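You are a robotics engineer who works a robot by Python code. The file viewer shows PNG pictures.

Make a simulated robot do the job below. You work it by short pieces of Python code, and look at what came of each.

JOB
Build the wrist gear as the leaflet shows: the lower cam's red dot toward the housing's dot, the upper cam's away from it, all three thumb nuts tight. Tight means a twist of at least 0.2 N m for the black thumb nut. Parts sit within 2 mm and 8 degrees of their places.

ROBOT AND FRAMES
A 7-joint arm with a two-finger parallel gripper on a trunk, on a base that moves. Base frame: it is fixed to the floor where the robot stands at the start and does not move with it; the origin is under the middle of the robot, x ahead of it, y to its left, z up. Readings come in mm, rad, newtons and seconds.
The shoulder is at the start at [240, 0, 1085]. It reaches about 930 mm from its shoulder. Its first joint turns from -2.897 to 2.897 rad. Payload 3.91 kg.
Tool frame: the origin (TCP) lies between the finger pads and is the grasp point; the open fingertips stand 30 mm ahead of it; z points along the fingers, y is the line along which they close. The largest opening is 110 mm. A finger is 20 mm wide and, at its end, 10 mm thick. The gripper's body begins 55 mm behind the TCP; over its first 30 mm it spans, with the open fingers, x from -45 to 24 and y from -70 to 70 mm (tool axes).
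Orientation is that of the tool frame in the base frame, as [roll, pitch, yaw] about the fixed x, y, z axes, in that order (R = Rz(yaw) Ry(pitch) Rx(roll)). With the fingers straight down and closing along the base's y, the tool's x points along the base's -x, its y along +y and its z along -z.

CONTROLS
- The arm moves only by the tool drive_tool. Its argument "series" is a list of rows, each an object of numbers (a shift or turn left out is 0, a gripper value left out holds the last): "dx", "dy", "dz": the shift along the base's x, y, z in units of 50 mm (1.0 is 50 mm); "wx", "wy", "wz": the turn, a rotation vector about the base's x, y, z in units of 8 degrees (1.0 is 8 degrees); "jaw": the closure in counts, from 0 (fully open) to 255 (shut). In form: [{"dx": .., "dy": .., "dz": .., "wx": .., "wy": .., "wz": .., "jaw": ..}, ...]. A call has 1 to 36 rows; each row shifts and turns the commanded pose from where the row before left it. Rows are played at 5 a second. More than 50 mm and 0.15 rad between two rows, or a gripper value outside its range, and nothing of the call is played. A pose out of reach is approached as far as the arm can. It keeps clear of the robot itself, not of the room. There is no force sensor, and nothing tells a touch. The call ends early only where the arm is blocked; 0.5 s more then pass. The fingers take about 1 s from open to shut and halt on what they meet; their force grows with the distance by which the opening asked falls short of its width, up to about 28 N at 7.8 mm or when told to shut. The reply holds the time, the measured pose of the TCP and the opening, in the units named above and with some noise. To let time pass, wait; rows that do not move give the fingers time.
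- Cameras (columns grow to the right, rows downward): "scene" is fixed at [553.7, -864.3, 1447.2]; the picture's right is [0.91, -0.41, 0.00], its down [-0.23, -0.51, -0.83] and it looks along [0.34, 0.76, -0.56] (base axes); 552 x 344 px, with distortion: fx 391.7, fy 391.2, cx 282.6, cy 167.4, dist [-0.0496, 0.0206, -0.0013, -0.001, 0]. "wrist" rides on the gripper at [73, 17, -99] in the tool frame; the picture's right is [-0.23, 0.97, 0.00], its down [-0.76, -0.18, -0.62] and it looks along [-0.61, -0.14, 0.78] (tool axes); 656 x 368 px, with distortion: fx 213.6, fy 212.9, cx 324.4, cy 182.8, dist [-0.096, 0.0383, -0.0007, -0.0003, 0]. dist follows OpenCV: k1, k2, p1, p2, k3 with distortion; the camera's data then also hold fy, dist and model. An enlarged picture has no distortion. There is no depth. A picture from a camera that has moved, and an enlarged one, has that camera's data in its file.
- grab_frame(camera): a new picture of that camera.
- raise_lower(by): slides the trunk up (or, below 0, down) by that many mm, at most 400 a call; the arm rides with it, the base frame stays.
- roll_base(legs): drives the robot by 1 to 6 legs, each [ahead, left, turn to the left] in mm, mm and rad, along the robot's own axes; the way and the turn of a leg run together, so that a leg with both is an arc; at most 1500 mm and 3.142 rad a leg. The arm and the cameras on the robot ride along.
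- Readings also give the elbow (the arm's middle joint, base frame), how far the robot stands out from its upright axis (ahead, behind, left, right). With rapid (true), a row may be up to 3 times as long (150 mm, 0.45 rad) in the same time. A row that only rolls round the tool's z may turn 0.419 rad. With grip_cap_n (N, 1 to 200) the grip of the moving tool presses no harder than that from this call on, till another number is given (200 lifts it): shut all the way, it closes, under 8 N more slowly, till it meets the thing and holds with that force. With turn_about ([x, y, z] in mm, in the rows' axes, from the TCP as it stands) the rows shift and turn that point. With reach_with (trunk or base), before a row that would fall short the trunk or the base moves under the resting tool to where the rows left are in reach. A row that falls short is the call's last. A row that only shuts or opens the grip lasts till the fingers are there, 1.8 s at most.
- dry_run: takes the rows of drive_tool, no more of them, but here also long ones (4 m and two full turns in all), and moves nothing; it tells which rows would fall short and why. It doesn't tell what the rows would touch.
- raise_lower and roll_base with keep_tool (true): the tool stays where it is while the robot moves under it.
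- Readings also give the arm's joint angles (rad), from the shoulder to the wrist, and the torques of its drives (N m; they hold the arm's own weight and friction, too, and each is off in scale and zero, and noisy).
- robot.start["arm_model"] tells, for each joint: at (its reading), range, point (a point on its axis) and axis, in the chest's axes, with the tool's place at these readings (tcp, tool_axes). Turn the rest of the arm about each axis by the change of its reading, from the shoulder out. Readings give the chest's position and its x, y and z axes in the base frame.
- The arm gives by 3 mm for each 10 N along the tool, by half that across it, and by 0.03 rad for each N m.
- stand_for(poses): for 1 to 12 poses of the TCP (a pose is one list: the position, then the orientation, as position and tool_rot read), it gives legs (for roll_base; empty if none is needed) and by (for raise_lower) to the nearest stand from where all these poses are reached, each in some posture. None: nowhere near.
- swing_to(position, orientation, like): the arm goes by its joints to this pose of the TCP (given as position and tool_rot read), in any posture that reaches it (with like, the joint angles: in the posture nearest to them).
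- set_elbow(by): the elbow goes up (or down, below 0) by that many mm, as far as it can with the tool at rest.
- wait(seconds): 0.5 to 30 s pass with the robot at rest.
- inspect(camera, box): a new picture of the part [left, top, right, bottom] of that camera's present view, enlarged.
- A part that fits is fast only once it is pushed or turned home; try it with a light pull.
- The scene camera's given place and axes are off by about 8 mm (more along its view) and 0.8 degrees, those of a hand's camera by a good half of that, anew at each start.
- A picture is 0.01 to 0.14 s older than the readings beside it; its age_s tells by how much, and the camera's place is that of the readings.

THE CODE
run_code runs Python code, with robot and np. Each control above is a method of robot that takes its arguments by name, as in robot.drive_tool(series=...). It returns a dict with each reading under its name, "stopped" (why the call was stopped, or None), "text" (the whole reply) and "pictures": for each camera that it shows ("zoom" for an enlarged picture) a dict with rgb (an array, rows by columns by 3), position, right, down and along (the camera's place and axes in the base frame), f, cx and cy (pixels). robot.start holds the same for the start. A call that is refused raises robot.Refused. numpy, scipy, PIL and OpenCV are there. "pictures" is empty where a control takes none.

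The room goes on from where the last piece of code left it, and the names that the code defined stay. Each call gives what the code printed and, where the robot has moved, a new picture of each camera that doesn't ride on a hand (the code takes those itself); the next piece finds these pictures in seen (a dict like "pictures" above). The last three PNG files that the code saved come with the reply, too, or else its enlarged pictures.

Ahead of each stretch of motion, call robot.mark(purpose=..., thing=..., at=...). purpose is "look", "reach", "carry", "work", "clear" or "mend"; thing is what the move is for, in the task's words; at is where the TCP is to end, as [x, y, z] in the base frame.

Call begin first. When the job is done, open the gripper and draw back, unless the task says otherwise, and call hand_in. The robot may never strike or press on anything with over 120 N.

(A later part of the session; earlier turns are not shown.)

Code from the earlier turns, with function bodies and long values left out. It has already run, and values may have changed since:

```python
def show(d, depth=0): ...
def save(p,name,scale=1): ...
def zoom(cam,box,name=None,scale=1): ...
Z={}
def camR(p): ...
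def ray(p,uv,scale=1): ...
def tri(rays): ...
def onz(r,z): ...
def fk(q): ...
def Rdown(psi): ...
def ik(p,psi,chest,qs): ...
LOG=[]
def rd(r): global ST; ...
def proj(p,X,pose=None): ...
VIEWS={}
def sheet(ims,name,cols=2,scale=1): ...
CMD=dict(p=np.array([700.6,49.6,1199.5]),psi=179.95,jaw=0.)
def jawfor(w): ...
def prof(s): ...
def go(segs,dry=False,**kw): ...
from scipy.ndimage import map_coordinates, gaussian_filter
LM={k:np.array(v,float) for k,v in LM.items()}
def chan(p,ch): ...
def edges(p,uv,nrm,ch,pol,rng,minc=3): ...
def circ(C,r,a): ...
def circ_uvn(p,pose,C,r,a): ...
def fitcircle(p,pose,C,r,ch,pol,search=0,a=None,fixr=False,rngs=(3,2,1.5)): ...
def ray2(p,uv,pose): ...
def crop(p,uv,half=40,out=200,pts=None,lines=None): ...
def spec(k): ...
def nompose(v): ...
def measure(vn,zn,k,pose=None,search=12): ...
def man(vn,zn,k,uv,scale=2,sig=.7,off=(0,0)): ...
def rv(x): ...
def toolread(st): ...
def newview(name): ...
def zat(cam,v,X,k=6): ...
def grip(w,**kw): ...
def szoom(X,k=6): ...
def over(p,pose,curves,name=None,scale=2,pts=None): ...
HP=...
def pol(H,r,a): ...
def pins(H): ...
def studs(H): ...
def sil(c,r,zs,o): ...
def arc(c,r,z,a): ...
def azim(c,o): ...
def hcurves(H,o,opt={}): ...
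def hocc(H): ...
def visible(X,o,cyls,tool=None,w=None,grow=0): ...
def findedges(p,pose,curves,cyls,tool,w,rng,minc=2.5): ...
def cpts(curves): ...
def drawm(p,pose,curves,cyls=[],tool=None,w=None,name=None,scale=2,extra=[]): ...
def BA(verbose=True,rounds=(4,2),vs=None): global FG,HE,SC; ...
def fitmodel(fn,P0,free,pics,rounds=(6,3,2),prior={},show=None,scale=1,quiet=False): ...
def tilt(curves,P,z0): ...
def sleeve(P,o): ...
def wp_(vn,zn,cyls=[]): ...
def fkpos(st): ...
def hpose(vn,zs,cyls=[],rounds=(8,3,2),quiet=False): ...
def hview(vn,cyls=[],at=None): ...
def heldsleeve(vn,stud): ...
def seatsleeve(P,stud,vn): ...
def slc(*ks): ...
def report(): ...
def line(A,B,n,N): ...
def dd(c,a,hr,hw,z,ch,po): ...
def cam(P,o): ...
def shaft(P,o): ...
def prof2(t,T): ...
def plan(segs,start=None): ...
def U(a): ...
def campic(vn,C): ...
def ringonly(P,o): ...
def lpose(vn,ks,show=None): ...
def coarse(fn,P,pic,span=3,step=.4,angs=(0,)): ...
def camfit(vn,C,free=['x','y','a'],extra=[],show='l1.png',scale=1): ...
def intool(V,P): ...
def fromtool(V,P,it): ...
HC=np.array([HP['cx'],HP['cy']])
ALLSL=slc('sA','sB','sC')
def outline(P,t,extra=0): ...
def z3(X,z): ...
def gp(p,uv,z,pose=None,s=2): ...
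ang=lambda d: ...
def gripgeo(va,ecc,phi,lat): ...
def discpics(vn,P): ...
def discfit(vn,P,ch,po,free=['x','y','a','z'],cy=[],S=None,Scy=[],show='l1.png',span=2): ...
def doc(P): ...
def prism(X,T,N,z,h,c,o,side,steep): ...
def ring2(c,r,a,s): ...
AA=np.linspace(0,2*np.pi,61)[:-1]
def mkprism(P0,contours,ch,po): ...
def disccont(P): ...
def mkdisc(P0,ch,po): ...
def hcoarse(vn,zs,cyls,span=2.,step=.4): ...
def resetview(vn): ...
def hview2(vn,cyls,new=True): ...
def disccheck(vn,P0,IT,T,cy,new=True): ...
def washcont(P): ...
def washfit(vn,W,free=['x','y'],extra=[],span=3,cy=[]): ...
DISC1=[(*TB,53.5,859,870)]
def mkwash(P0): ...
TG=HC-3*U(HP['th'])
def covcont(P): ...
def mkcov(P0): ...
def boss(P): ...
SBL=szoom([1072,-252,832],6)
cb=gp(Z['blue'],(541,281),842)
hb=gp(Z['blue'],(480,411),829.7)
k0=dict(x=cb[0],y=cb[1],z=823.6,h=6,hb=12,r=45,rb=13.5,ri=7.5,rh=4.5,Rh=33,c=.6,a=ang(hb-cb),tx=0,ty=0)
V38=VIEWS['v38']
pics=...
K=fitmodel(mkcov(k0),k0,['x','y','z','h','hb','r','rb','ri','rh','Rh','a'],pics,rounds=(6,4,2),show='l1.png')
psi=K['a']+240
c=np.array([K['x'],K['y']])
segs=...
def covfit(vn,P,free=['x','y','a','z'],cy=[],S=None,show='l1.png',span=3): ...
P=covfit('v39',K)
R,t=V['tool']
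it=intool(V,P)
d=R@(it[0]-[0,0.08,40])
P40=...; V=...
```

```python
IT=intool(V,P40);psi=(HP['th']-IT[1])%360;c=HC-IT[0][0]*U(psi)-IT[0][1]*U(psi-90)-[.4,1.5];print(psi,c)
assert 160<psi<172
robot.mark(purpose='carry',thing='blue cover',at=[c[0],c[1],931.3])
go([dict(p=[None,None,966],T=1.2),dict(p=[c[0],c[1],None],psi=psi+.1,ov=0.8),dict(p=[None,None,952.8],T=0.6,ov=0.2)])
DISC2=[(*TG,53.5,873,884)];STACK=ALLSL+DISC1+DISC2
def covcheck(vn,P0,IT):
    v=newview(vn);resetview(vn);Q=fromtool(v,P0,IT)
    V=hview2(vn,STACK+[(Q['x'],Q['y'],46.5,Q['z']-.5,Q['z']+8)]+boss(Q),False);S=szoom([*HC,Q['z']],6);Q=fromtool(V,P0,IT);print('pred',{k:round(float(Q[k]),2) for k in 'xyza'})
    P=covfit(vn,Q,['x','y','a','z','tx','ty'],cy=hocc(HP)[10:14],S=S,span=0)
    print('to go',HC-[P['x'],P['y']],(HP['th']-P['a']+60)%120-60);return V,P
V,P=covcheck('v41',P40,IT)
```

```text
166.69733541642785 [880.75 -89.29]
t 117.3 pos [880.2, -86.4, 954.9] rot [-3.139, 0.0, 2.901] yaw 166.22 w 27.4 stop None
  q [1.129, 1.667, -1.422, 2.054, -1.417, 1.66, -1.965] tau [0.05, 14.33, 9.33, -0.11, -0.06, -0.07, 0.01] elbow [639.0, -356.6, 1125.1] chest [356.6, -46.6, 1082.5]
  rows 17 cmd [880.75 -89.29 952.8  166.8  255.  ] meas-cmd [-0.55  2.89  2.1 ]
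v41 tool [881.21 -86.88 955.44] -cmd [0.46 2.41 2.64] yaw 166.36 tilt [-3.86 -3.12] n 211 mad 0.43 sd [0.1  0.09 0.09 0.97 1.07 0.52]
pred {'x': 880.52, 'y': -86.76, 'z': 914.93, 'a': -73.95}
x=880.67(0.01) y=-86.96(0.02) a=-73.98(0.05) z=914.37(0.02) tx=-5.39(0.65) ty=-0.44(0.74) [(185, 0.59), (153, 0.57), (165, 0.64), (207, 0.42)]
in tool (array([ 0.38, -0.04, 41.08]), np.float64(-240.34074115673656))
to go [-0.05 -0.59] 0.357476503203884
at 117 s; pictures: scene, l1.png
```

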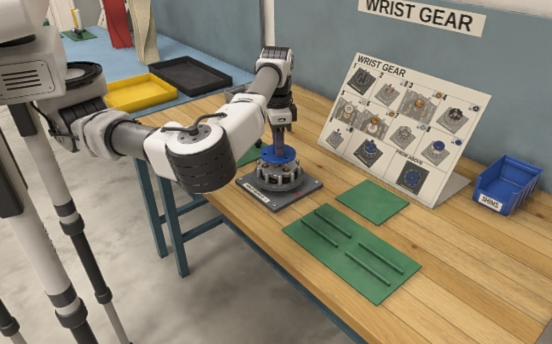

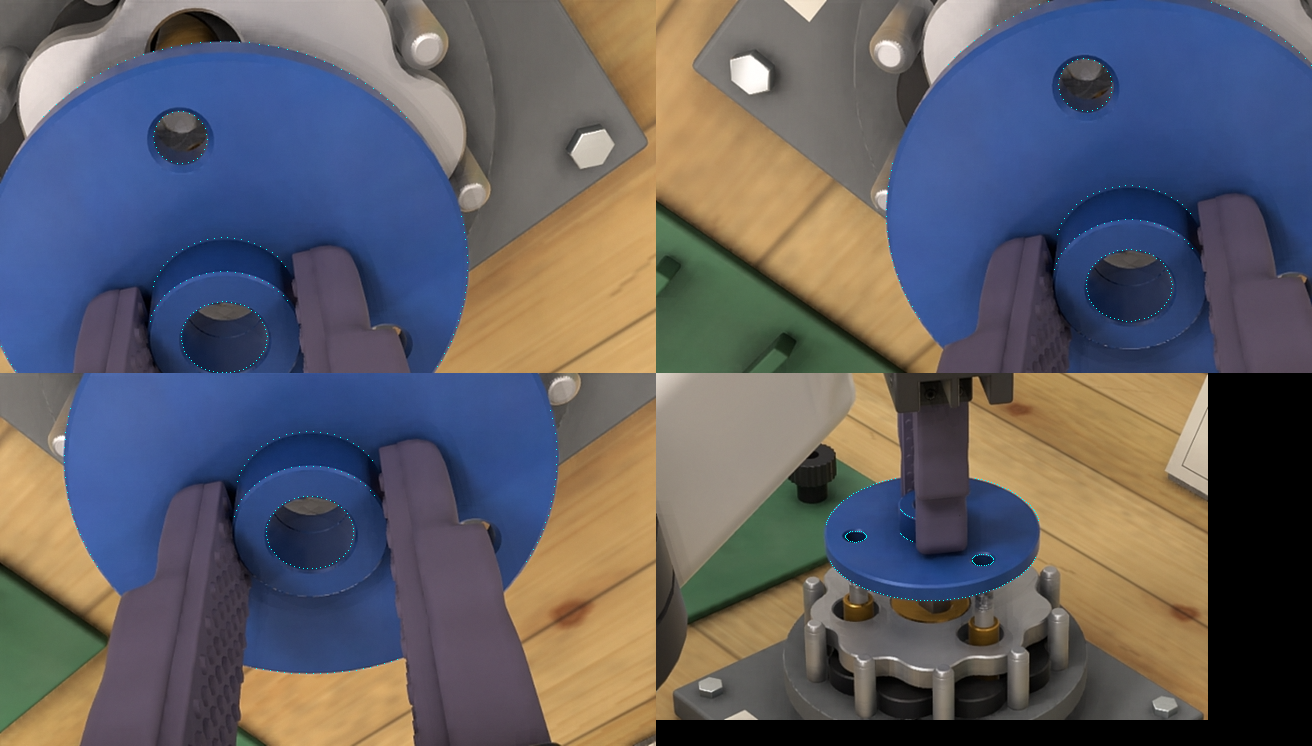

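```python
IT=intool(V,P);P41=P
go([dict(d=[0,-.6,0],psi=CMD['psi']+.3,T=0.4),dict(d=[0,0,-24.9],T=1.7,ov=0.25)])
V,P=covcheck('v42',P41,IT)
```

```text
t 119.6 pos [879.2, -88.4, 932.1] rot [-3.137, -0.002, 2.912] yaw 166.85 w 27.4 stop None
  q [1.134, 1.639, -1.466, 2.065, -1.461, 1.634, -1.976] tau [-0.12, 12.8, 6.57, 0.1, -0.04, -0.08, -0.07] elbow [639.6, -356.1, 1111.9] chest [356.3, -46.6, 1082.7]
  rows 10 cmd [880.75 -89.89 927.9  167.1  255.  ] meas-cmd [-1.55  1.49  4.2 ]
v42 tool [880.54 -87.67 932.08] -cmd [-0.2   2.23  4.18] yaw 166.98 tilt [ 0.36 -6.78] n 229 mad 0.32 sd [0.05 0.04 0.06 0.59 0.75 0.45]
pred {'x': 880.18, 'y': -87.9, 'z': 891.0, 'a': -73.36}
x=880.07(0.02) y=-87.84(0.02) a=-73.59(0.06) z=891.13(0.03) tx=-6.59(0.63) ty=0.76(0.77) [(143, 0.45), (120, 0.48), (126, 0.55), (166, 0.47)]
in tool (array([ 0.5 , -0.01, 40.95]), np.float64(-240.56740591270557))
to go [0.56 0.29] -0.030926356011008238
at 120 s; pictures: scene, l1.png
```

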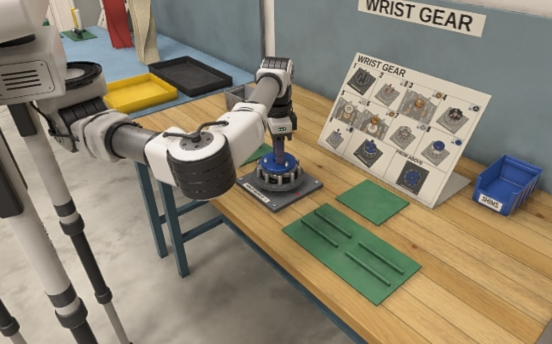

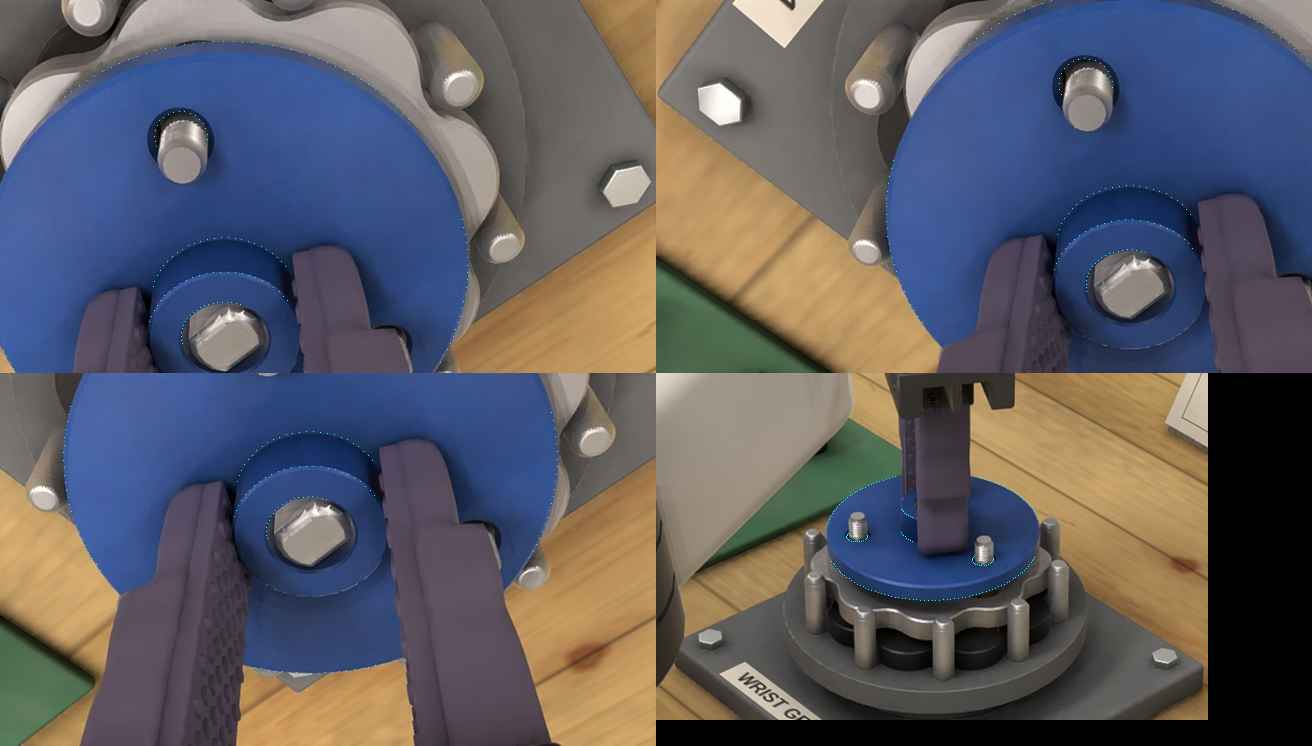

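```python
def nut(P,o):
    c=np.array([P['x'],P['y']]);z=P['z'];az=azim(c,o);zt=z+P['H'];zh=zt-P['hh'];ch=P.get('ch','G')
    C=[arc(c,4.35,zt,AA)+('L',1),
       arc(c,P['r'],zt,az+np.pi+np.linspace(-1.4,1.4,50))+(ch,1),
       sil(c,P['r'],np.linspace(zh+1,zt-1,10),o)+(ch,1),
       arc(c,P['r'],zh,az+np.r_[np.linspace(-1.5,-.95,8),np.linspace(.95,1.5,8)])+(ch,1),
       sil(c,P['rn'],np.linspace(z+.7,z+4,5),o)+(ch,1),arc(c,P['rn'],z+.2,az+np.linspace(-1.4,1.4,20))+(ch,1)]
    return tilt(C,P,z)
def headocc(P): return [(P['x'],P['y'],P['r']-1,P['z']+P['H']-P['hh']+.6,P['z']+P['H']-.8)]
n0=dict(x=LM['n2'][0],y=LM['n2'][1],z=823.7,H=25,hh=13,r=12.7,rn=7.5,tx=0,ty=0);print(LM['n1'],LM['n2'],LM['n3'])
oc=headocc(n0)
NU=fitmodel(nut,n0,['x','y','z','H','hh','r','rn'],[wp_('S','small',oc),wp_('v8','n2',oc),wp_('v11','n2',oc),wp_('v3','n2',oc)],rounds=(8,5,3),show='l1.png')
```

```text
[898.81 115.66 848.35] [877.7  187.53 848.5 ] [856.59 259.34 848.54]
x=877.69(0.01) y=187.52(0.01) z=824.02(0.06) H=24.44(0.06) hh=10.59(0.09) r=12.85(0.01) rn=7.87(0.03) [(176, 0.25), (151, 0.26), (144, 0.41), (164, 0.46)]
at 120 s; pictures: l1.png
```

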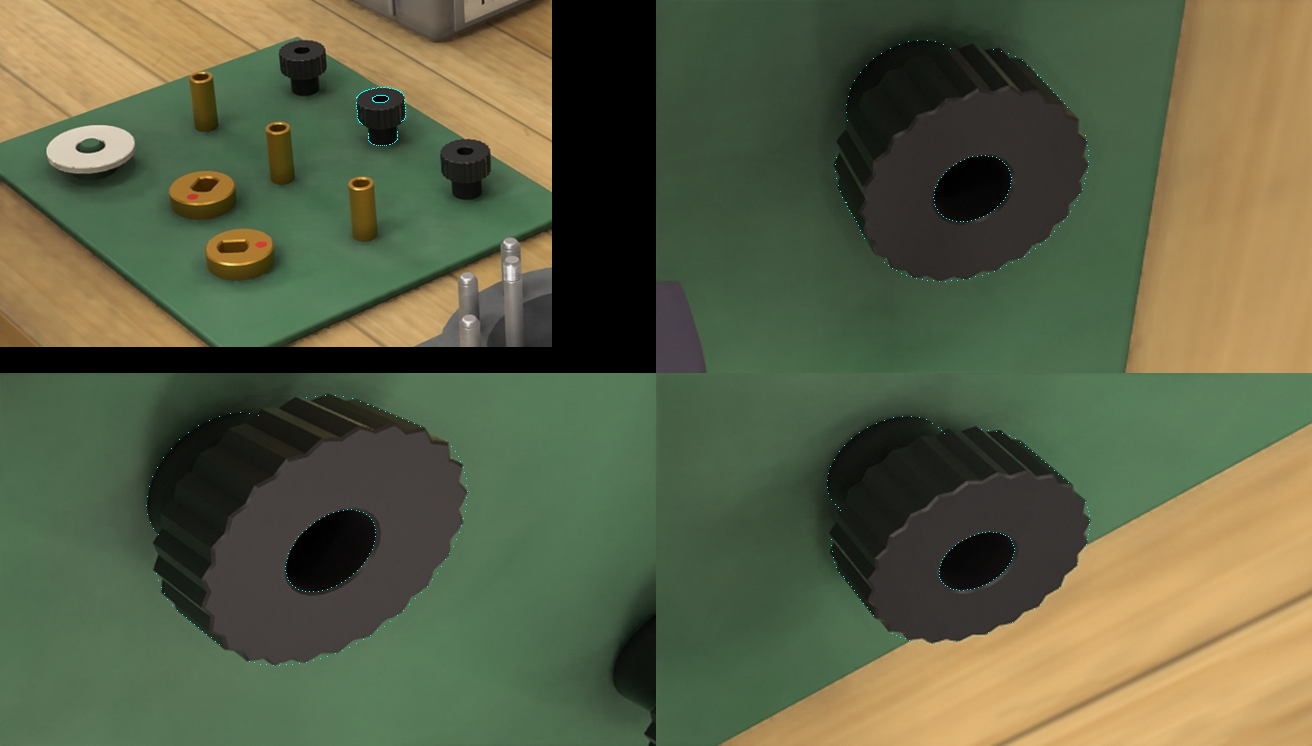

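```python
robot.mark(purpose='clear',thing='blue cover',at=[880.7,-89.9,965])
grip(37)
c=LM['n1'][:2];robot.mark(purpose='reach',thing='first thumb nut',at=[c[0],c[1],870.5])
segs=[dict(p=[None,None,960],T=0.7),dict(p=[c[0]+.2,c[1]-1.6,None],psi=205,ov=0.2),dict(p=[None,None,885],T=1.2,ov=0.6)]
go(segs,dry=True);r=go(segs);print([l for l in r['text'].split('\n') if 'allow' in l])
def nutfit(vn,N,free=['x','y'],extra=[],span=3,show='l1.png',cy=[]):
    V=VIEWS[vn];V['z']['held']=zat('wrist',V,[N['x'],N['y'],N['z']+15],5.5)
    pic=wp_(vn,'held',headocc(N)+cy);P=coarse(nut,N,pic,span=span) if span else N
    P=fitmodel(nut,P,free,[wp_(vn,'held',headocc(P)+cy)]+[(p,po,c_+headocc(P),to,w) for p,po,c_,to,w in extra],rounds=(4,3),show=show,prior=dict(tx=15,ty=15));print('in tool',intool(V,P)[0]);return P
V=newview('v43');resetview('v43')
try:lpose('v43',['n2','n3'])
except Exception as e:print('no landmarks')
P=nutfit('v43',dict(NU,x=c[0],y=c[1],z=823.9))
```

```text
t 120.4 pos [880.0, -88.3, 930.5] rot [-3.139, -0.002, 2.912] yaw 166.85 w 37.5 stop None
  q [1.136, 1.637, -1.468, 2.066, -1.463, 1.63, -1.976] tau [0.24, 13.25, 8.03, 0.45, 0.04, -0.1, -0.03] elbow [636.7, -355.4, 1106.2] chest [356.4, -46.6, 1082.5]
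15 rows
every row is in reach
t 123.7 pos [898.4, 115.8, 887.0] rot [-3.142, 0.001, -2.706] yaw -155.04 w 37.3 stop None
  q [0.609, 1.604, -1.573, 1.92, -1.539, 1.559, -2.269] tau [0.65, 15.48, 9.41, 0.84, -0.06, -0.07, -0.06] elbow [771.1, -225.0, 1096.0] chest [356.5, -46.6, 1082.5]
  rows 15 cmd [899.01 114.06 885.   205.   169.23] meas-cmd [-0.61  1.74  2.  ]
["joints allow a turn about the tool's z of: [5.236, -0.698]"]
n2 [-0.   -1.64] n3 [ 0.34 -2.21] 
 v43 tool [898.55 116.09 887.1 ] -cmd [-0.46  2.02  2.1 ] res [-0.   0.5  0.1 -0.5]
x=898.76(0.02) y=115.62(0.01) [(149, 0.35)]
in tool [ 0.07 -0.54 63.2 ]
at 124 s; pictures: scene, l1.png
```

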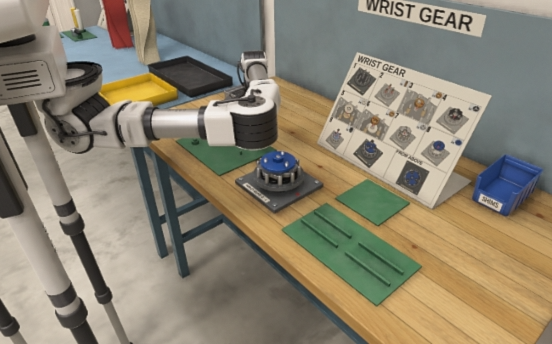

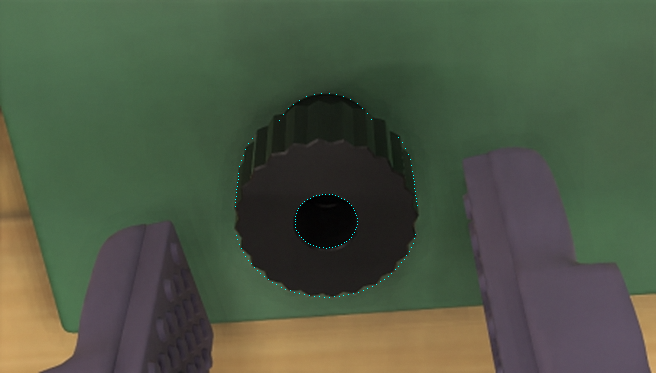

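```python
def picknut(V,P,vn):
    R,t=V['tool'];it=intool(V,P);d=R@(it[0]-[0,0.08,46.3]);print(d)
    go([dict(d=[d[0],d[1],0],T=0.4),dict(d=[0,0,d[2]],T=0.8,ov=0.4)])
    assert abs(ST['position'][2]-CMD['p'][2])<4
    grip(0);V=newview(vn);resetview(vn);assert 22<ST['width']<27
    return V,nutfit(vn,P,['x','y','z'],show='l2.png')
def nutcheck(vn,P0,IT,stud,others=[],free=['x','y','z','tx','ty']):
    v=newview(vn);resetview(vn);Q=fromtool(v,P0,IT);oc=[(*HC,46.5,890,898.5),(*HC,14.3,898,911)]+[(*LM[k][:2],13.3,898,923.5) for k in others]
    V=hview2(vn,STACK+oc+[(Q['x'],Q['y'],13.5,Q['z'],Q['z']+25.5)],False);S=szoom([*LM[stud][:2],910],6);V['S']=S;Q=fromtool(V,P0,IT);print('pred',{k:round(float(Q[k]),2) for k in 'xyz'})
    Q['ch']='L';P=nutfit(vn,Q,free,[(S,SC,oc[1:],V['tool'],V['st']['width'])],span=0,cy=oc[1:]);print('to go',LM[stud]-[P['x'],P['y'],P['z']]);return V,P
V,P44=picknut(V,P,'v44');IT=intool(V,P44)
c=LM['sB'][:2]-IT[0][0]*U(205)-[0,2.2]
robot.mark(purpose='carry',thing='first thumb nut',at=[c[0],c[1],950])
r=go([dict(p=[None,None,972],T=1.1),dict(p=[c[0],c[1],None],ov=0.6),dict(p=[None,None,955.5],T=0.6,ov=0.15)]);print([l for l in r['text'].split('\n') if 'allow' in l])
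V,P=nutcheck('v45',P44,IT,'sB')
```

```text
[  0.21  -0.58 -16.9 ]
t 124.8 pos [898.4, 114.1, 869.7] rot [-3.142, -0.001, -2.706] yaw -155.04 w 37.3 stop None
  q [0.611, 1.559, -1.595, 1.923, -1.59, 1.553, -2.267] tau [-0.06, 15.17, 9.04, 0.89, -0.1, -0.09, 0.01] elbow [773.2, -223.5, 1083.2] chest [356.0, -45.3, 1087.9]
  rows 4 cmd [899.22 113.48 868.1  205.   169.23] meas-cmd [-0.82  0.62  1.6 ]
t 125.5 pos [898.4, 114.1, 869.5] rot [-3.142, -0.001, -2.706] yaw -155.04 w 24.6 stop None
  q [0.611, 1.559, -1.595, 1.923, -1.59, 1.553, -2.267] tau [0.22, 15.51, 9.32, 0.84, -0.04, 0.0, -0.03] elbow [773.2, -223.5, 1083.2] chest [356.0, -45.3, 1087.9]
x=900.45(0.11) y=114.86(0.03) z=822.26(0.16) [(60, 0.59)]
in tool [-1.41 -0.03 46.51]
t 128.8 pos [888.3, -119.4, 956.8] rot [3.14, -0.001, -2.706] yaw -155.04 w 24.6 stop None
  q [1.173, 1.606, -1.391, 2.014, -1.461, 1.719, -2.728] tau [0.81, 14.8, 9.28, 0.33, -0.11, -0.04, -0.06] elbow [630.6, -363.5, 1104.4] chest [356.4, -46.2, 1086.1]
  rows 15 cmd [ 888.64 -121.96  955.5   205.    255.  ] meas-cmd [-0.34  2.56  1.3 ]
["joints allow a turn about the tool's z of: [5.76, -0.175]"]
v45 tool [ 888.66 -119.58  957.53] -cmd [0.02 2.38 2.03] yaw -155.00 tilt [0.11 1.29] n 349 mad 0.20 sd [0.05 0.06 0.05 0.6  0.54 0.33]
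pred {'x': 889.96, 'y': -118.94, 'z': 911.02}
x=889.71(0.05) y=-118.81(0.05) z=911.38(0.06) tx=10.38(2.01) ty=-8.83(2.39) [(116, 0.58), (84, 0.56)]
in tool [-1.24  0.2  46.15]
to go [ 0.21 -0.35 -3.63]
at 129 s; pictures: scene, l2.png, l1.png
```

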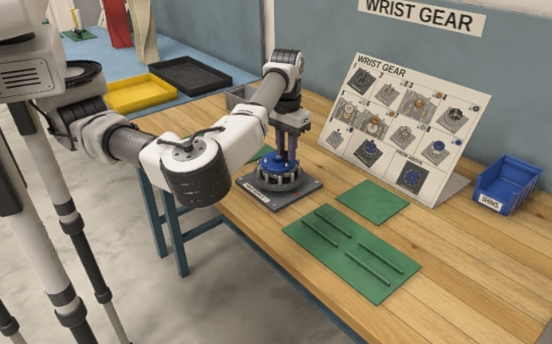

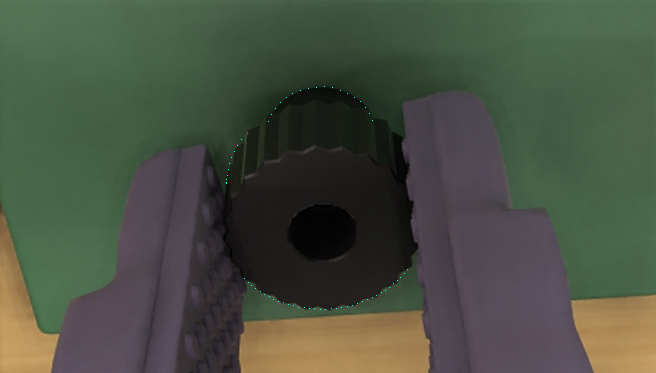

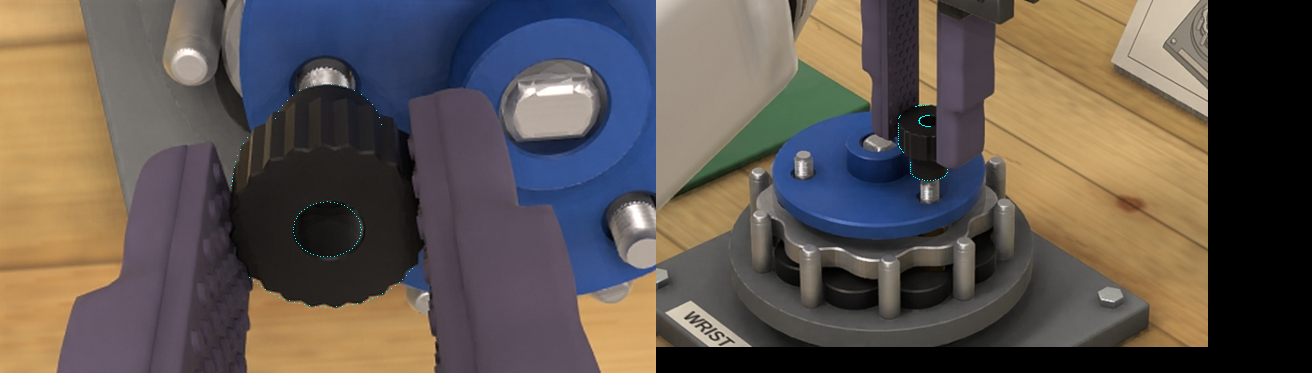

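```python
IT=intool(V,P);P45=P
go([dict(d=[.2,-.35,0],T=0.4),dict(d=[0,0,-8.0],T=1.0,ov=0.3)])
V,P=nutcheck('v46',P45,IT,'sB',free=['x','y','z'])
for kw in [{},dict(turn_about=[1.1,0.5,0])]:
    try:print(robot.dry_run(series=[dict(wz=-2.95)]*13,**kw)['text'])
    except Exception as e:print('refused',e)
```

```text
t 130.3 pos [889.2, -120.0, 950.3] rot [-3.142, 0.001, -2.706] yaw -155.04 w 24.4 stop None
  q [1.175, 1.597, -1.403, 2.016, -1.473, 1.712, -2.728] tau [0.19, 14.07, 7.44, 0.32, -0.11, 0.05, -0.02] elbow [624.3, -363.7, 1100.2] chest [356.3, -46.1, 1086.2]
  rows 6 cmd [ 888.84 -122.31  947.5   205.    255.  ] meas-cmd [0.36 2.31 2.8 ]
v46 tool [ 888.69 -119.9   949.72] -cmd [-0.15  2.41  2.22] yaw -154.99 tilt [1.22 1.2 ] n 317 mad 0.20 sd [0.05 0.05 0.05 0.61 0.56 0.33]
pred {'x': 889.79, 'y': -119.14, 'z': 903.57}
x=889.71(0.05) y=-119.18(0.02) z=903.66(0.07) [(100, 0.59), (71, 0.53)]
in tool [-1.16  0.19 46.06]
to go [0.21 0.02 4.09]
every row is in reach
every row is in reach
at 130 s; pictures: scene, l1.png
```

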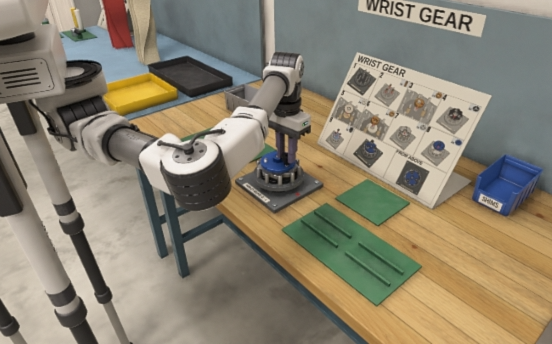

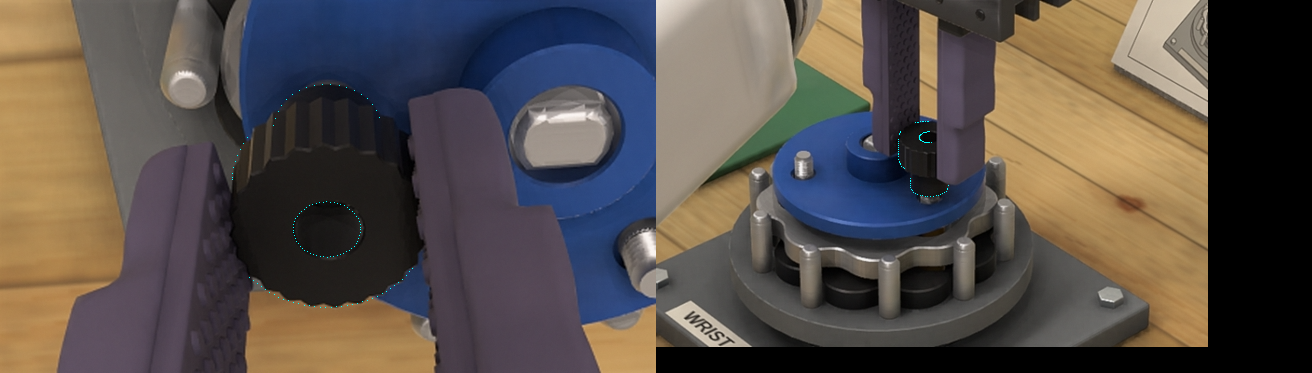

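```python
def stroke(deg,vmax=23.8):
    """row angles (degrees) for a smooth roll"""
    n=int(np.ceil(abs(deg)/vmax+1.3));w=np.ones(n)
    if n>=5:w[0]=.45;w[1]=.9;w[-2]=.85;w[-1]=.4
    elif n>=3:w[0]=.6;w[-1]=.5
    a=w/w.sum()*deg
    return a if np.abs(a).max()<=vmax+.15 else stroke(deg,vmax-.5)
def roll(deg,about=None,pre=[],post=[],**kw):
    rows=list(pre)+[dict(wz=float(a/8)) for a in stroke(deg)]+list(post)
    if about is not None:kw['turn_about']=[float(about[0]),float(about[1]),0.]
    r=robot.drive_tool(series=rows,**kw)
    sh=50*np.array([sum(q.get(k,0) for q in rows) for k in('dx','dy','dz')]);CMD['p']=CMD['p']+sh;CMD['psi']+=deg
    if about is not None:a=np.r_[about[:2],0];CMD['p']=CMD['p']+a-rv([0,0,np.radians(deg)])@a
    for q in rows:
        if 'jaw' in q:CMD['jaw']=q['jaw']
    rd(r);LOG[-1]['cmd']=np.r_[CMD['p'],CMD['psi'],CMD['jaw']];print('  cmd',LOG[-1]['cmd'],'meas-cmd',np.array(r['position'])-CMD['p'],'yaw lag %.2f'%((np.degrees(r['tool_rot'][2])-CMD['psi']+180)%360-180),[l[-16:] for l in r['text'].split('\n') if 'allow' in l])
    if r['stopped']:print(r['text'])
    return r
print(stroke(-312))
R,t=V['tool'];ab=R@np.array([-1.15,0.15,0])
robot.mark(purpose='work',thing='first thumb nut',at=[889.9,-119.2,944])
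r=roll(-312,ab,pre=[dict(dz=-1.8/50)])
V,P=nutcheck('v47',P45,IT,'sB',free=['x','y','z'])
```

```text
[-10.32 -20.65 -22.94 -22.94 -22.94 -22.94 -22.94 -22.94 -22.94 -22.94 -22.94 -22.94 -22.94 -19.5   -9.18]
t 133.9 pos [891.2, -121.4, 949.7] rot [-3.14, 0.0, -1.866] yaw -106.91 w 24.2 stop None
  q [1.196, 1.894, -1.59, 2.014, -1.285, 1.417, 2.658] tau [0.57, 13.58, 6.65, -1.04, -0.12, 0.09, 0.04] elbow [612.0, -348.8, 1200.2] chest [356.8, -46.2, 1085.1]
  cmd [ 889.63 -122.83  945.7  -107.    255.  ] meas-cmd [1.57 1.43 4.  ] yaw lag 0.09 [' [0.349, -5.585]']
v47 tool [ 889.7  -120.39  948.88] -cmd [0.08 2.44 3.18] yaw -106.71 tilt [ 0.8  -0.69] n 286 mad 0.19 sd [0.05 0.07 0.06 0.85 0.64 0.38]
pred {'x': 889.91, 'y': -119.18, 'z': 902.73}
x=889.97(0.04) y=-118.69(0.06) z=902.32(0.08) [(92, 0.99), (128, 0.47)]
in tool [-1.73  0.28 46.56]
to go [-0.05 -0.47  5.43]
at 134 s; pictures: scene, l1.png
```

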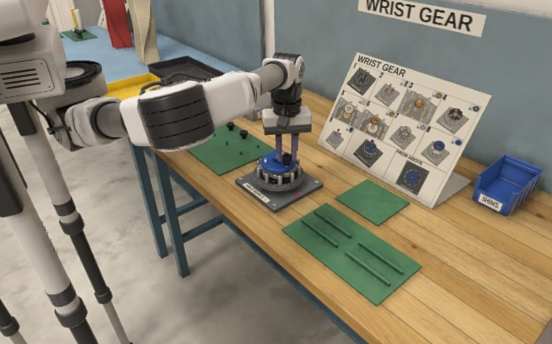

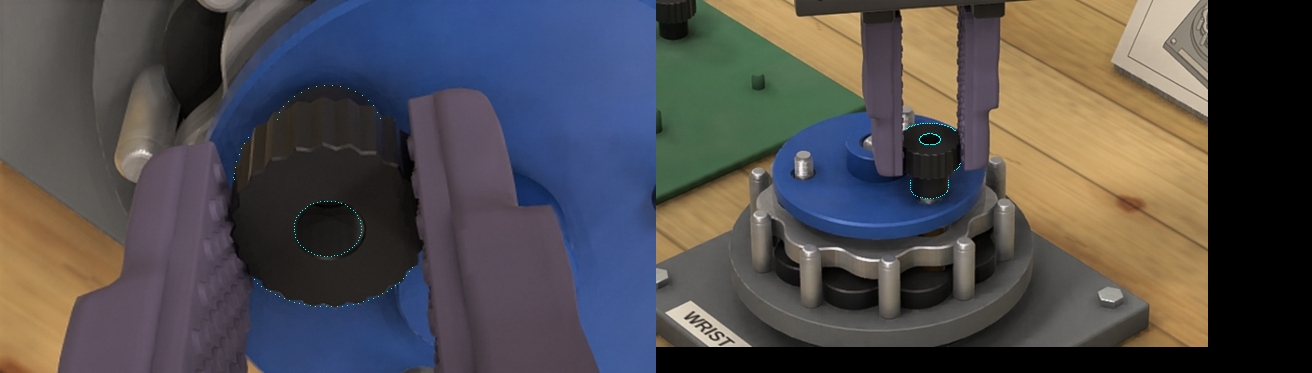

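```python
def nutz(S,stud,z0,tool=None,w=None,others=[],show=None):
    Q=dict(NU,x=LM[stud][0],y=LM[stud][1],z=z0,ch='L');oc=[(*HC,14.3,898,911)]+[(*LM[k][:2],13.3,898,923.5) for k in others]+headocc(Q)
    def top(P,o):
        c=np.array([P['x'],P['y']]);zt=P['z']+P['H'];return [arc(c,4.35,zt,AA)+('L',1),arc(c,P['r']-.4,zt,azim(c,o)+np.linspace(-1,1,20))+('L',-1)]
    return fitmodel(top,Q,['z','x'],[(S,SC,oc,tool,w)],rounds=(4,2,1.5),show=show,scale=2,prior=dict(x=.2),quiet=True)['z']
print([round(nutz(VIEWS[v]['S'],'sB',z,VIEWS[v]['tool'],24.3),2) for v,z in[('v46',903.6),('v47',902.7)]])
def regrip(stud,zcmd,back=312,off=(0,2.4),**kw):
    """open, wind back over the nut's axis, shut"""
    tgt=np.r_[LM[stud][:2]-off,zcmd];d=(tgt-CMD['p'])/50
    a=[6.]+list(stroke(back-12))+[6.]
    rows=[dict(jaw=jawfor(33))]+[dict(wz=float(x/8)) for x in a]+[dict(jaw=255)]
    rows[1].update(dx=float(d[0]),dy=float(d[1]),dz=float(d[2]))
    return rows,tgt
def cycle(stud,zcmd,deg=-312,back=312,dz=-1.1,off=(0,2.4),**kw):
    rows,tgt=regrip(stud,zcmd,back,off)
    a=[-6.]+list(stroke(deg+12))+[-6.];fw=[dict(wz=float(x/8)) for x in a];fw[0]['dz']=dz/100;fw[-1]['dz']=dz/100
    r=robot.drive_tool(series=rows+fw,**kw);CMD['p']=tgt+[0,0,dz];CMD['psi']+=back+deg;CMD['jaw']=255
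    rd(r);print('  rows',len(rows+fw),'cmd',CMD['p'],CMD['psi'],'meas-cmd',np.array(r['position'])-CMD['p'],'yaw lag %.2f'%((np.degrees(r['tool_rot'][2])-CMD['psi']+180)%360-180))
    if r['stopped']:print(r['text'])
    return r
def nutnow(stud,z0,others=[],show='l1.png'):
    S=szoom([*LM[stud][:2],910],6);R,t=toolread(ST);z=nutz(S,stud,z0,(R,t),ST['width'],others,show);print('nut z %.2f'%z);return z
r=cycle('sB',946.7);z=nutnow('sB',901.7)
```

```text
[np.float64(903.55), np.float64(902.59)]
t 142.3 pos [889.5, -118.1, 947.1] rot [3.14, 0.005, -1.873] yaw -107.31 w 24.5 stop None
  q [1.196, 1.881, -1.585, 2.014, -1.292, 1.424, 2.667] tau [1.7, 14.49, 8.16, -1.7, -0.11, 0.51, 0.0] elbow [615.7, -352.5, 1194.8] chest [356.7, -45.7, 1083.8]
  rows 34 cmd [ 889.92 -121.56  945.6 ] -107.0 meas-cmd [-0.42  3.46  1.5 ] yaw lag -0.31
nut z 901.51
at 142 s; pictures: scene, l1.png
```

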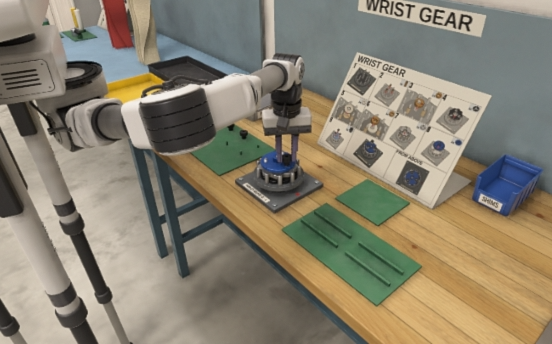

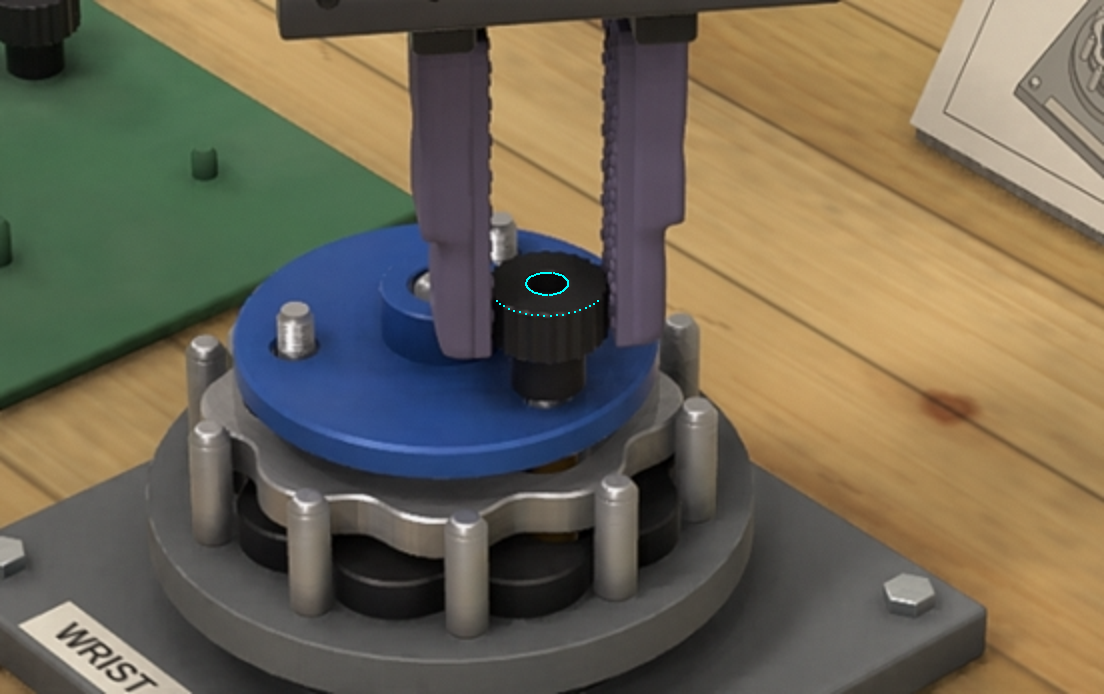

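```python
r=cycle('sB',945.7,off=(0,2.1));z=nutnow('sB',z-1.08,show=None)
if not r['stopped'] and abs(r['joint torques'][6])<.15:
    r=cycle('sB',944.7,off=(0,2.1));z=nutnow('sB',z-1.08)
```

```text
t 150.8 pos [888.6, -119.6, 946.7] rot [3.14, 0.0, -1.871] yaw -107.2 w 25.1 stop None
  q [1.194, 1.868, -1.578, 2.014, -1.304, 1.438, 2.672] tau [-0.15, 13.92, 8.51, -1.47, 0.11, 0.0, -0.02] elbow [616.9, -352.2, 1186.5] chest [356.6, -46.0, 1084.1]
  rows 34 cmd [ 889.92 -121.26  944.6 ] -107.0 meas-cmd [-1.32  1.66  2.1 ] yaw lag -0.20
nut z 900.51
t 159.2 pos [889.8, -120.0, 945.3] rot [3.14, 0.002, -1.869] yaw -107.09 w 24.6 stop None
  q [1.194, 1.862, -1.578, 2.016, -1.307, 1.44, 2.67] tau [0.29, 14.53, 8.53, -1.13, 0.07, -0.11, 0.01] elbow [616.8, -356.9, 1188.1] chest [356.6, -46.0, 1084.1]
  rows 34 cmd [ 889.92 -121.26  943.6 ] -107.0 meas-cmd [-0.12  1.26  1.7 ] yaw lag -0.09
nut z 899.34
at 159 s; pictures: scene, l1.png
```

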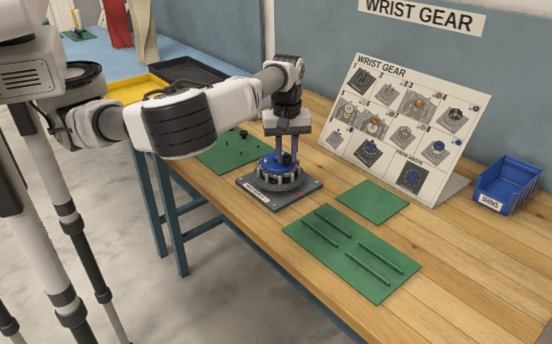

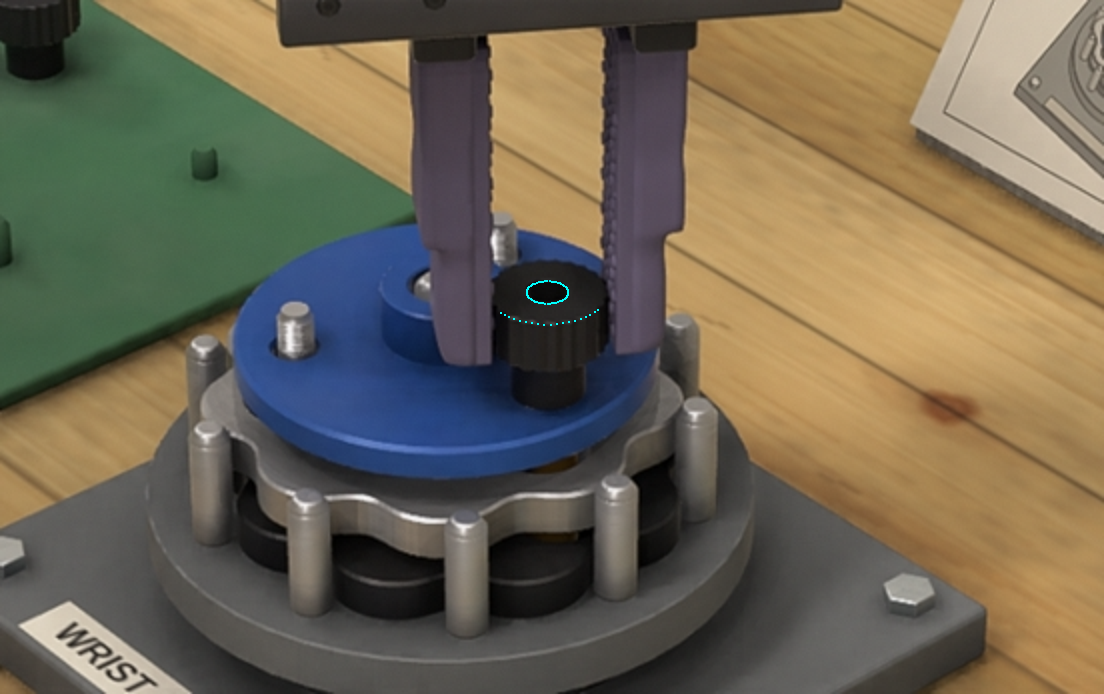

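```python
def step(deg,n=2):
    r=robot.drive_tool(series=[dict(wz=deg/8/n)]*n);CMD['psi']+=deg;global ST;ST=r
    lag=(np.degrees(r['tool_rot'][2])-CMD['psi']+180)%360-180
    print('psi %.0f tau7 %.2f lag %.2f w %.1f q7 %.3f'%(CMD['psi'],r['joint torques'][6],lag,r['width'],r['joint angles'][6]),r['joint torques'],r['stopped']);return r
r=cycle('sB',943.7,deg=-200,dz=-.8,off=(0,2.0));z=nutnow('sB',z-.7,show=None)
while abs(r['joint torques'][6])<.15 and CMD['psi']>-95 and not r['stopped']:
    r=step(-24)
z=nutnow('sB',z-.2)
```

```text
t 166.6 pos [891.2, -118.8, 945.0] rot [3.139, 0.001, 0.09] yaw 5.16 w 24.7 stop None
  q [1.187, 1.717, -1.489, 2.018, -1.405, 1.581, 0.745] tau [0.44, 15.0, 8.65, -0.57, 0.04, -0.06, 0.13] elbow [620.6, -360.6, 1139.0] chest [356.6, -46.0, 1083.7]
  rows 30 cmd [ 889.92 -121.16  942.9 ] 5.0 meas-cmd [1.28 2.36 2.1 ] yaw lag 0.16
nut z 898.08
psi -19 tau7 0.31 lag 0.49 w 24.6 q7 1.154 [0.59, 14.87, 8.82, -0.75, -0.06, -0.08, 0.31] None
nut z 898.03
at 167 s; pictures: scene, l1.png
```

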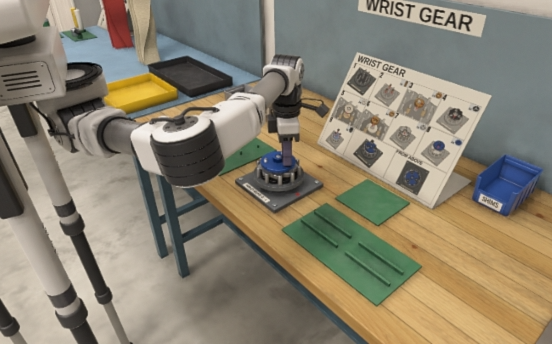

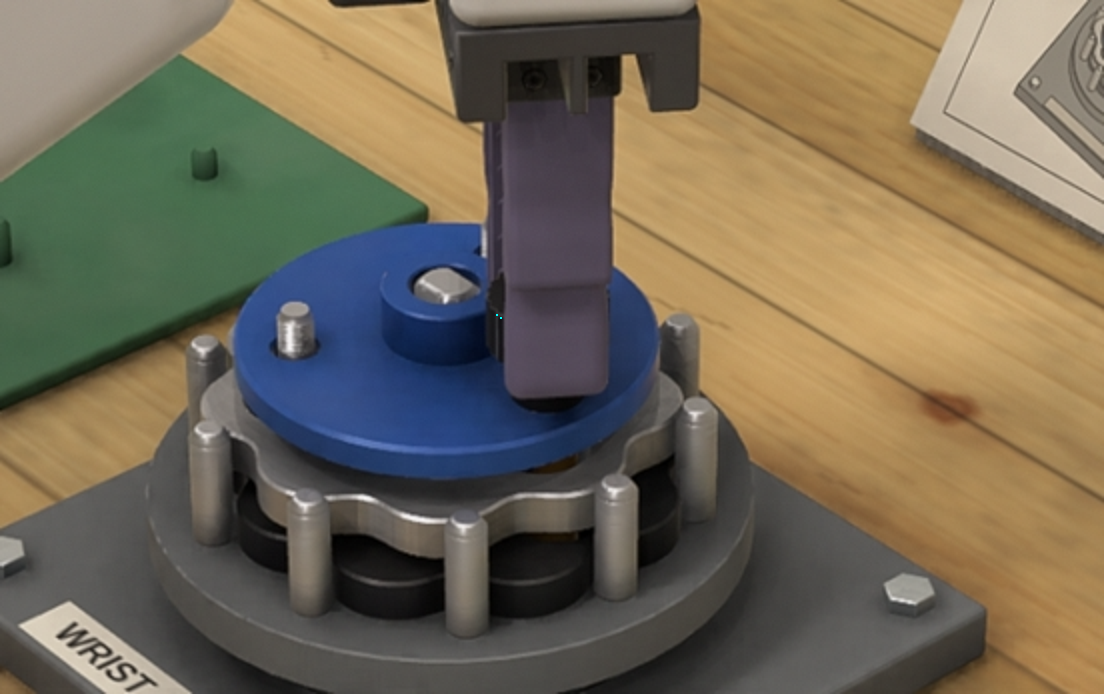

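```python
def nutpic(): return zoom('wrist',[285,145,367,191])
a=nutpic();r=step(-12);b_=nutpic();sheet([a,b_],'l1.png')
```

```text
psi -31 tau7 0.25 lag 0.17 w 24.9 q7 1.363 [0.88, 14.94, 8.6, -0.99, -0.06, -0.02, 0.25] None
at 168 s; pictures: scene, l1.png
```

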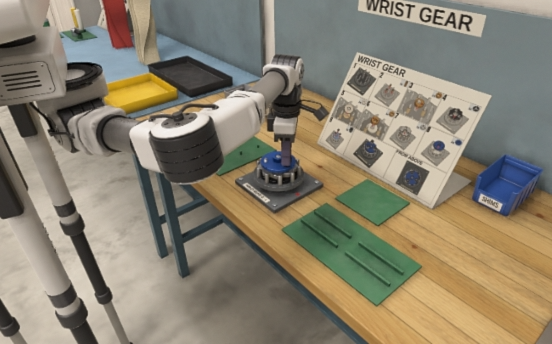

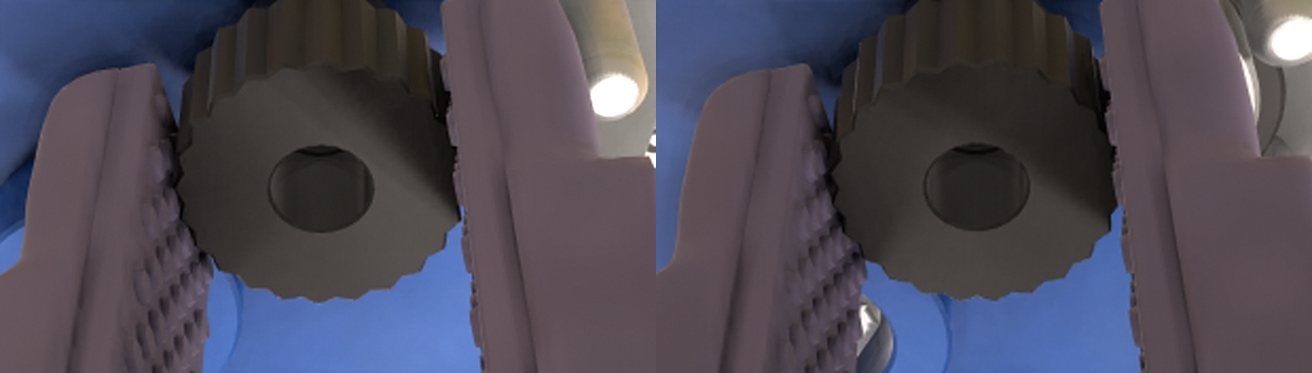

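```python
def knurl(p,vn='tmp'):
    """phase of the 24 teeth in the tool frame (deg), from the far rim"""
    pose=HE;o=fitcircle(p,pose,[0,0,21.8],4.35,'L',1,search=25);C=o['C']
    a=np.radians(np.arange(115,245,.5));rr=np.arange(11,14.5,.05)
    X=np.array([[C[0]+r_*np.cos(t),C[1]+r_*np.sin(t),21.8] for t in a for r_ in rr]);uv=proj(p,X,pose)
    I=map_coordinates(chan(p,'B'),[uv[:,1],uv[:,0]],order=1).reshape(len(a),-1);g=np.abs(np.diff(I,axis=1))**3;e=(g*rr[:-1]).sum(1)/g.sum(1)
    e-=np.polyval(np.polyfit(a,e,3),a);best=max(range(18,33),key=lambda n:abs((e*np.exp(1j*n*a)).sum()));z=(e*np.exp(24j*a)).sum()
    return round(np.degrees(np.angle(z))/24%15,2),best,round(2*abs(z)/len(a),2),C.round(2)
print(knurl(a),knurl(b_))
for i in range(4):
    r=robot.wait(seconds=0.5);ST=r;print(r['joint torques'],r['joint angles'][6],r['tool_rot'],r['width'])
print(knurl(nutpic()))
t7=np.array([l['joint torques'][6] for l in LOG]);print(t7.round(2).tolist(),np.median(t7),t7[:-1].std())
```

```text
(np.float64(13.94), 24, np.float64(0.23), array([-1.14, -0.21, 21.8 ])) (np.float64(5.13), 24, np.float64(0.26), array([-0.95, -0.18, 21.8 ]))
[0.59, 14.36, 8.84, -1.22, -0.15, 0.07, 0.18] 1.365 [-3.141, 0.001, -0.538] 24.9
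[1.12, 13.96, 9.09, -0.95, -0.18, -0.15, 0.08] 1.365 [-3.141, 0.001, -0.54] 24.9
[0.09, 14.91, 8.76, -1.13, -0.24, 0.14, 0.19] 1.367 [-3.141, 0.001, -0.54] 24.9
[0.55, 14.67, 8.65, -1.16, -0.13, 0.11, 0.06] 1.367 [-3.141, 0.001, -0.54] 24.9
(np.float64(4.74), 24, np.float64(0.25), array([-0.88, -0.18, 21.8 ]))
[-0.04, -0.01, -0.06, -0.02, 0.0, -0.04, 0.04, -0.03, 0.02, -0.02, -0.07, -0.01, -0.02, -0.04, -0.02, 0.01, 0.01, -0.01, -0.09, 0.03, -0.05, -0.05, -0.04, -0.09, -0.04, 0.0, -0.03, -0.02, 0.02, 0.03, -0.07, -0.02, 0.0, -0.04, -0.04, 0.02, 0.04, -0.05, -0.05, 0.01, -0.03, -0.05, -0.01, 0.0, -0.01, -0.07, 0.05, 0.01, -0.06, 0.04, -0.03, -0.07, 0.01, -0.08, 0.01, -0.07, -0.03, -0.06, 0.01, -0.03, -0.06, -0.02, 0.04, 0.0, -0.02, 0.01, 0.13] -0.02 0.034591941077532475
at 170 s; pictures: scene, 469_zoom.png
```

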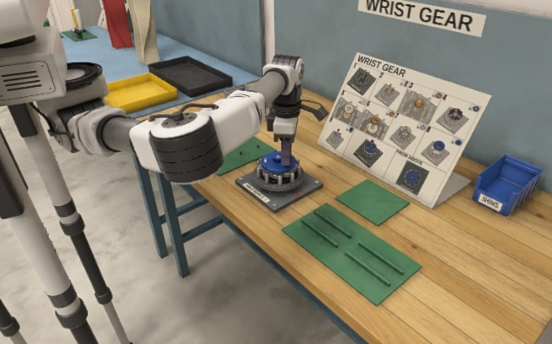

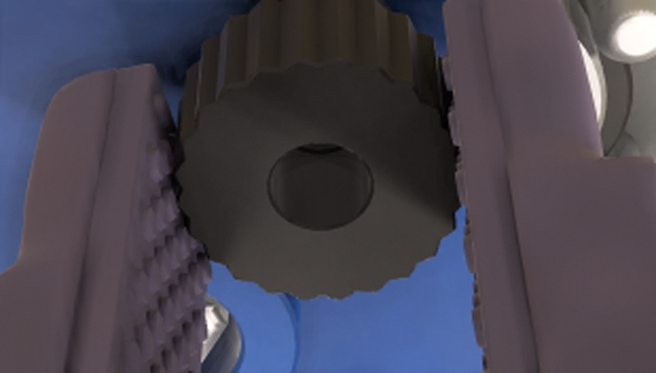

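```python
k0=knurl(nutpic());r=step(-20,1);k1=knurl(nutpic());print(k0,k1,'nut turned (mod 15)',(k1[0]-k0[0]+20+7.5)%15-7.5)
```

```text
psi -51 tau7 0.24 lag 0.06 w 24.7 q7 1.714 [-0.18, 15.2, 9.16, -0.8, 0.02, -0.13, 0.24] None
(np.float64(4.74), 24, np.float64(0.26), array([-0.89, -0.18, 21.8 ])) (np.float64(13.85), 24, np.float64(0.19), array([-0.76, -0.15, 21.8 ])) nut turned (mod 15) -0.8900000000000006
at 171 s; pictures: scene, 471_zoom.png, 473_zoom.png
```

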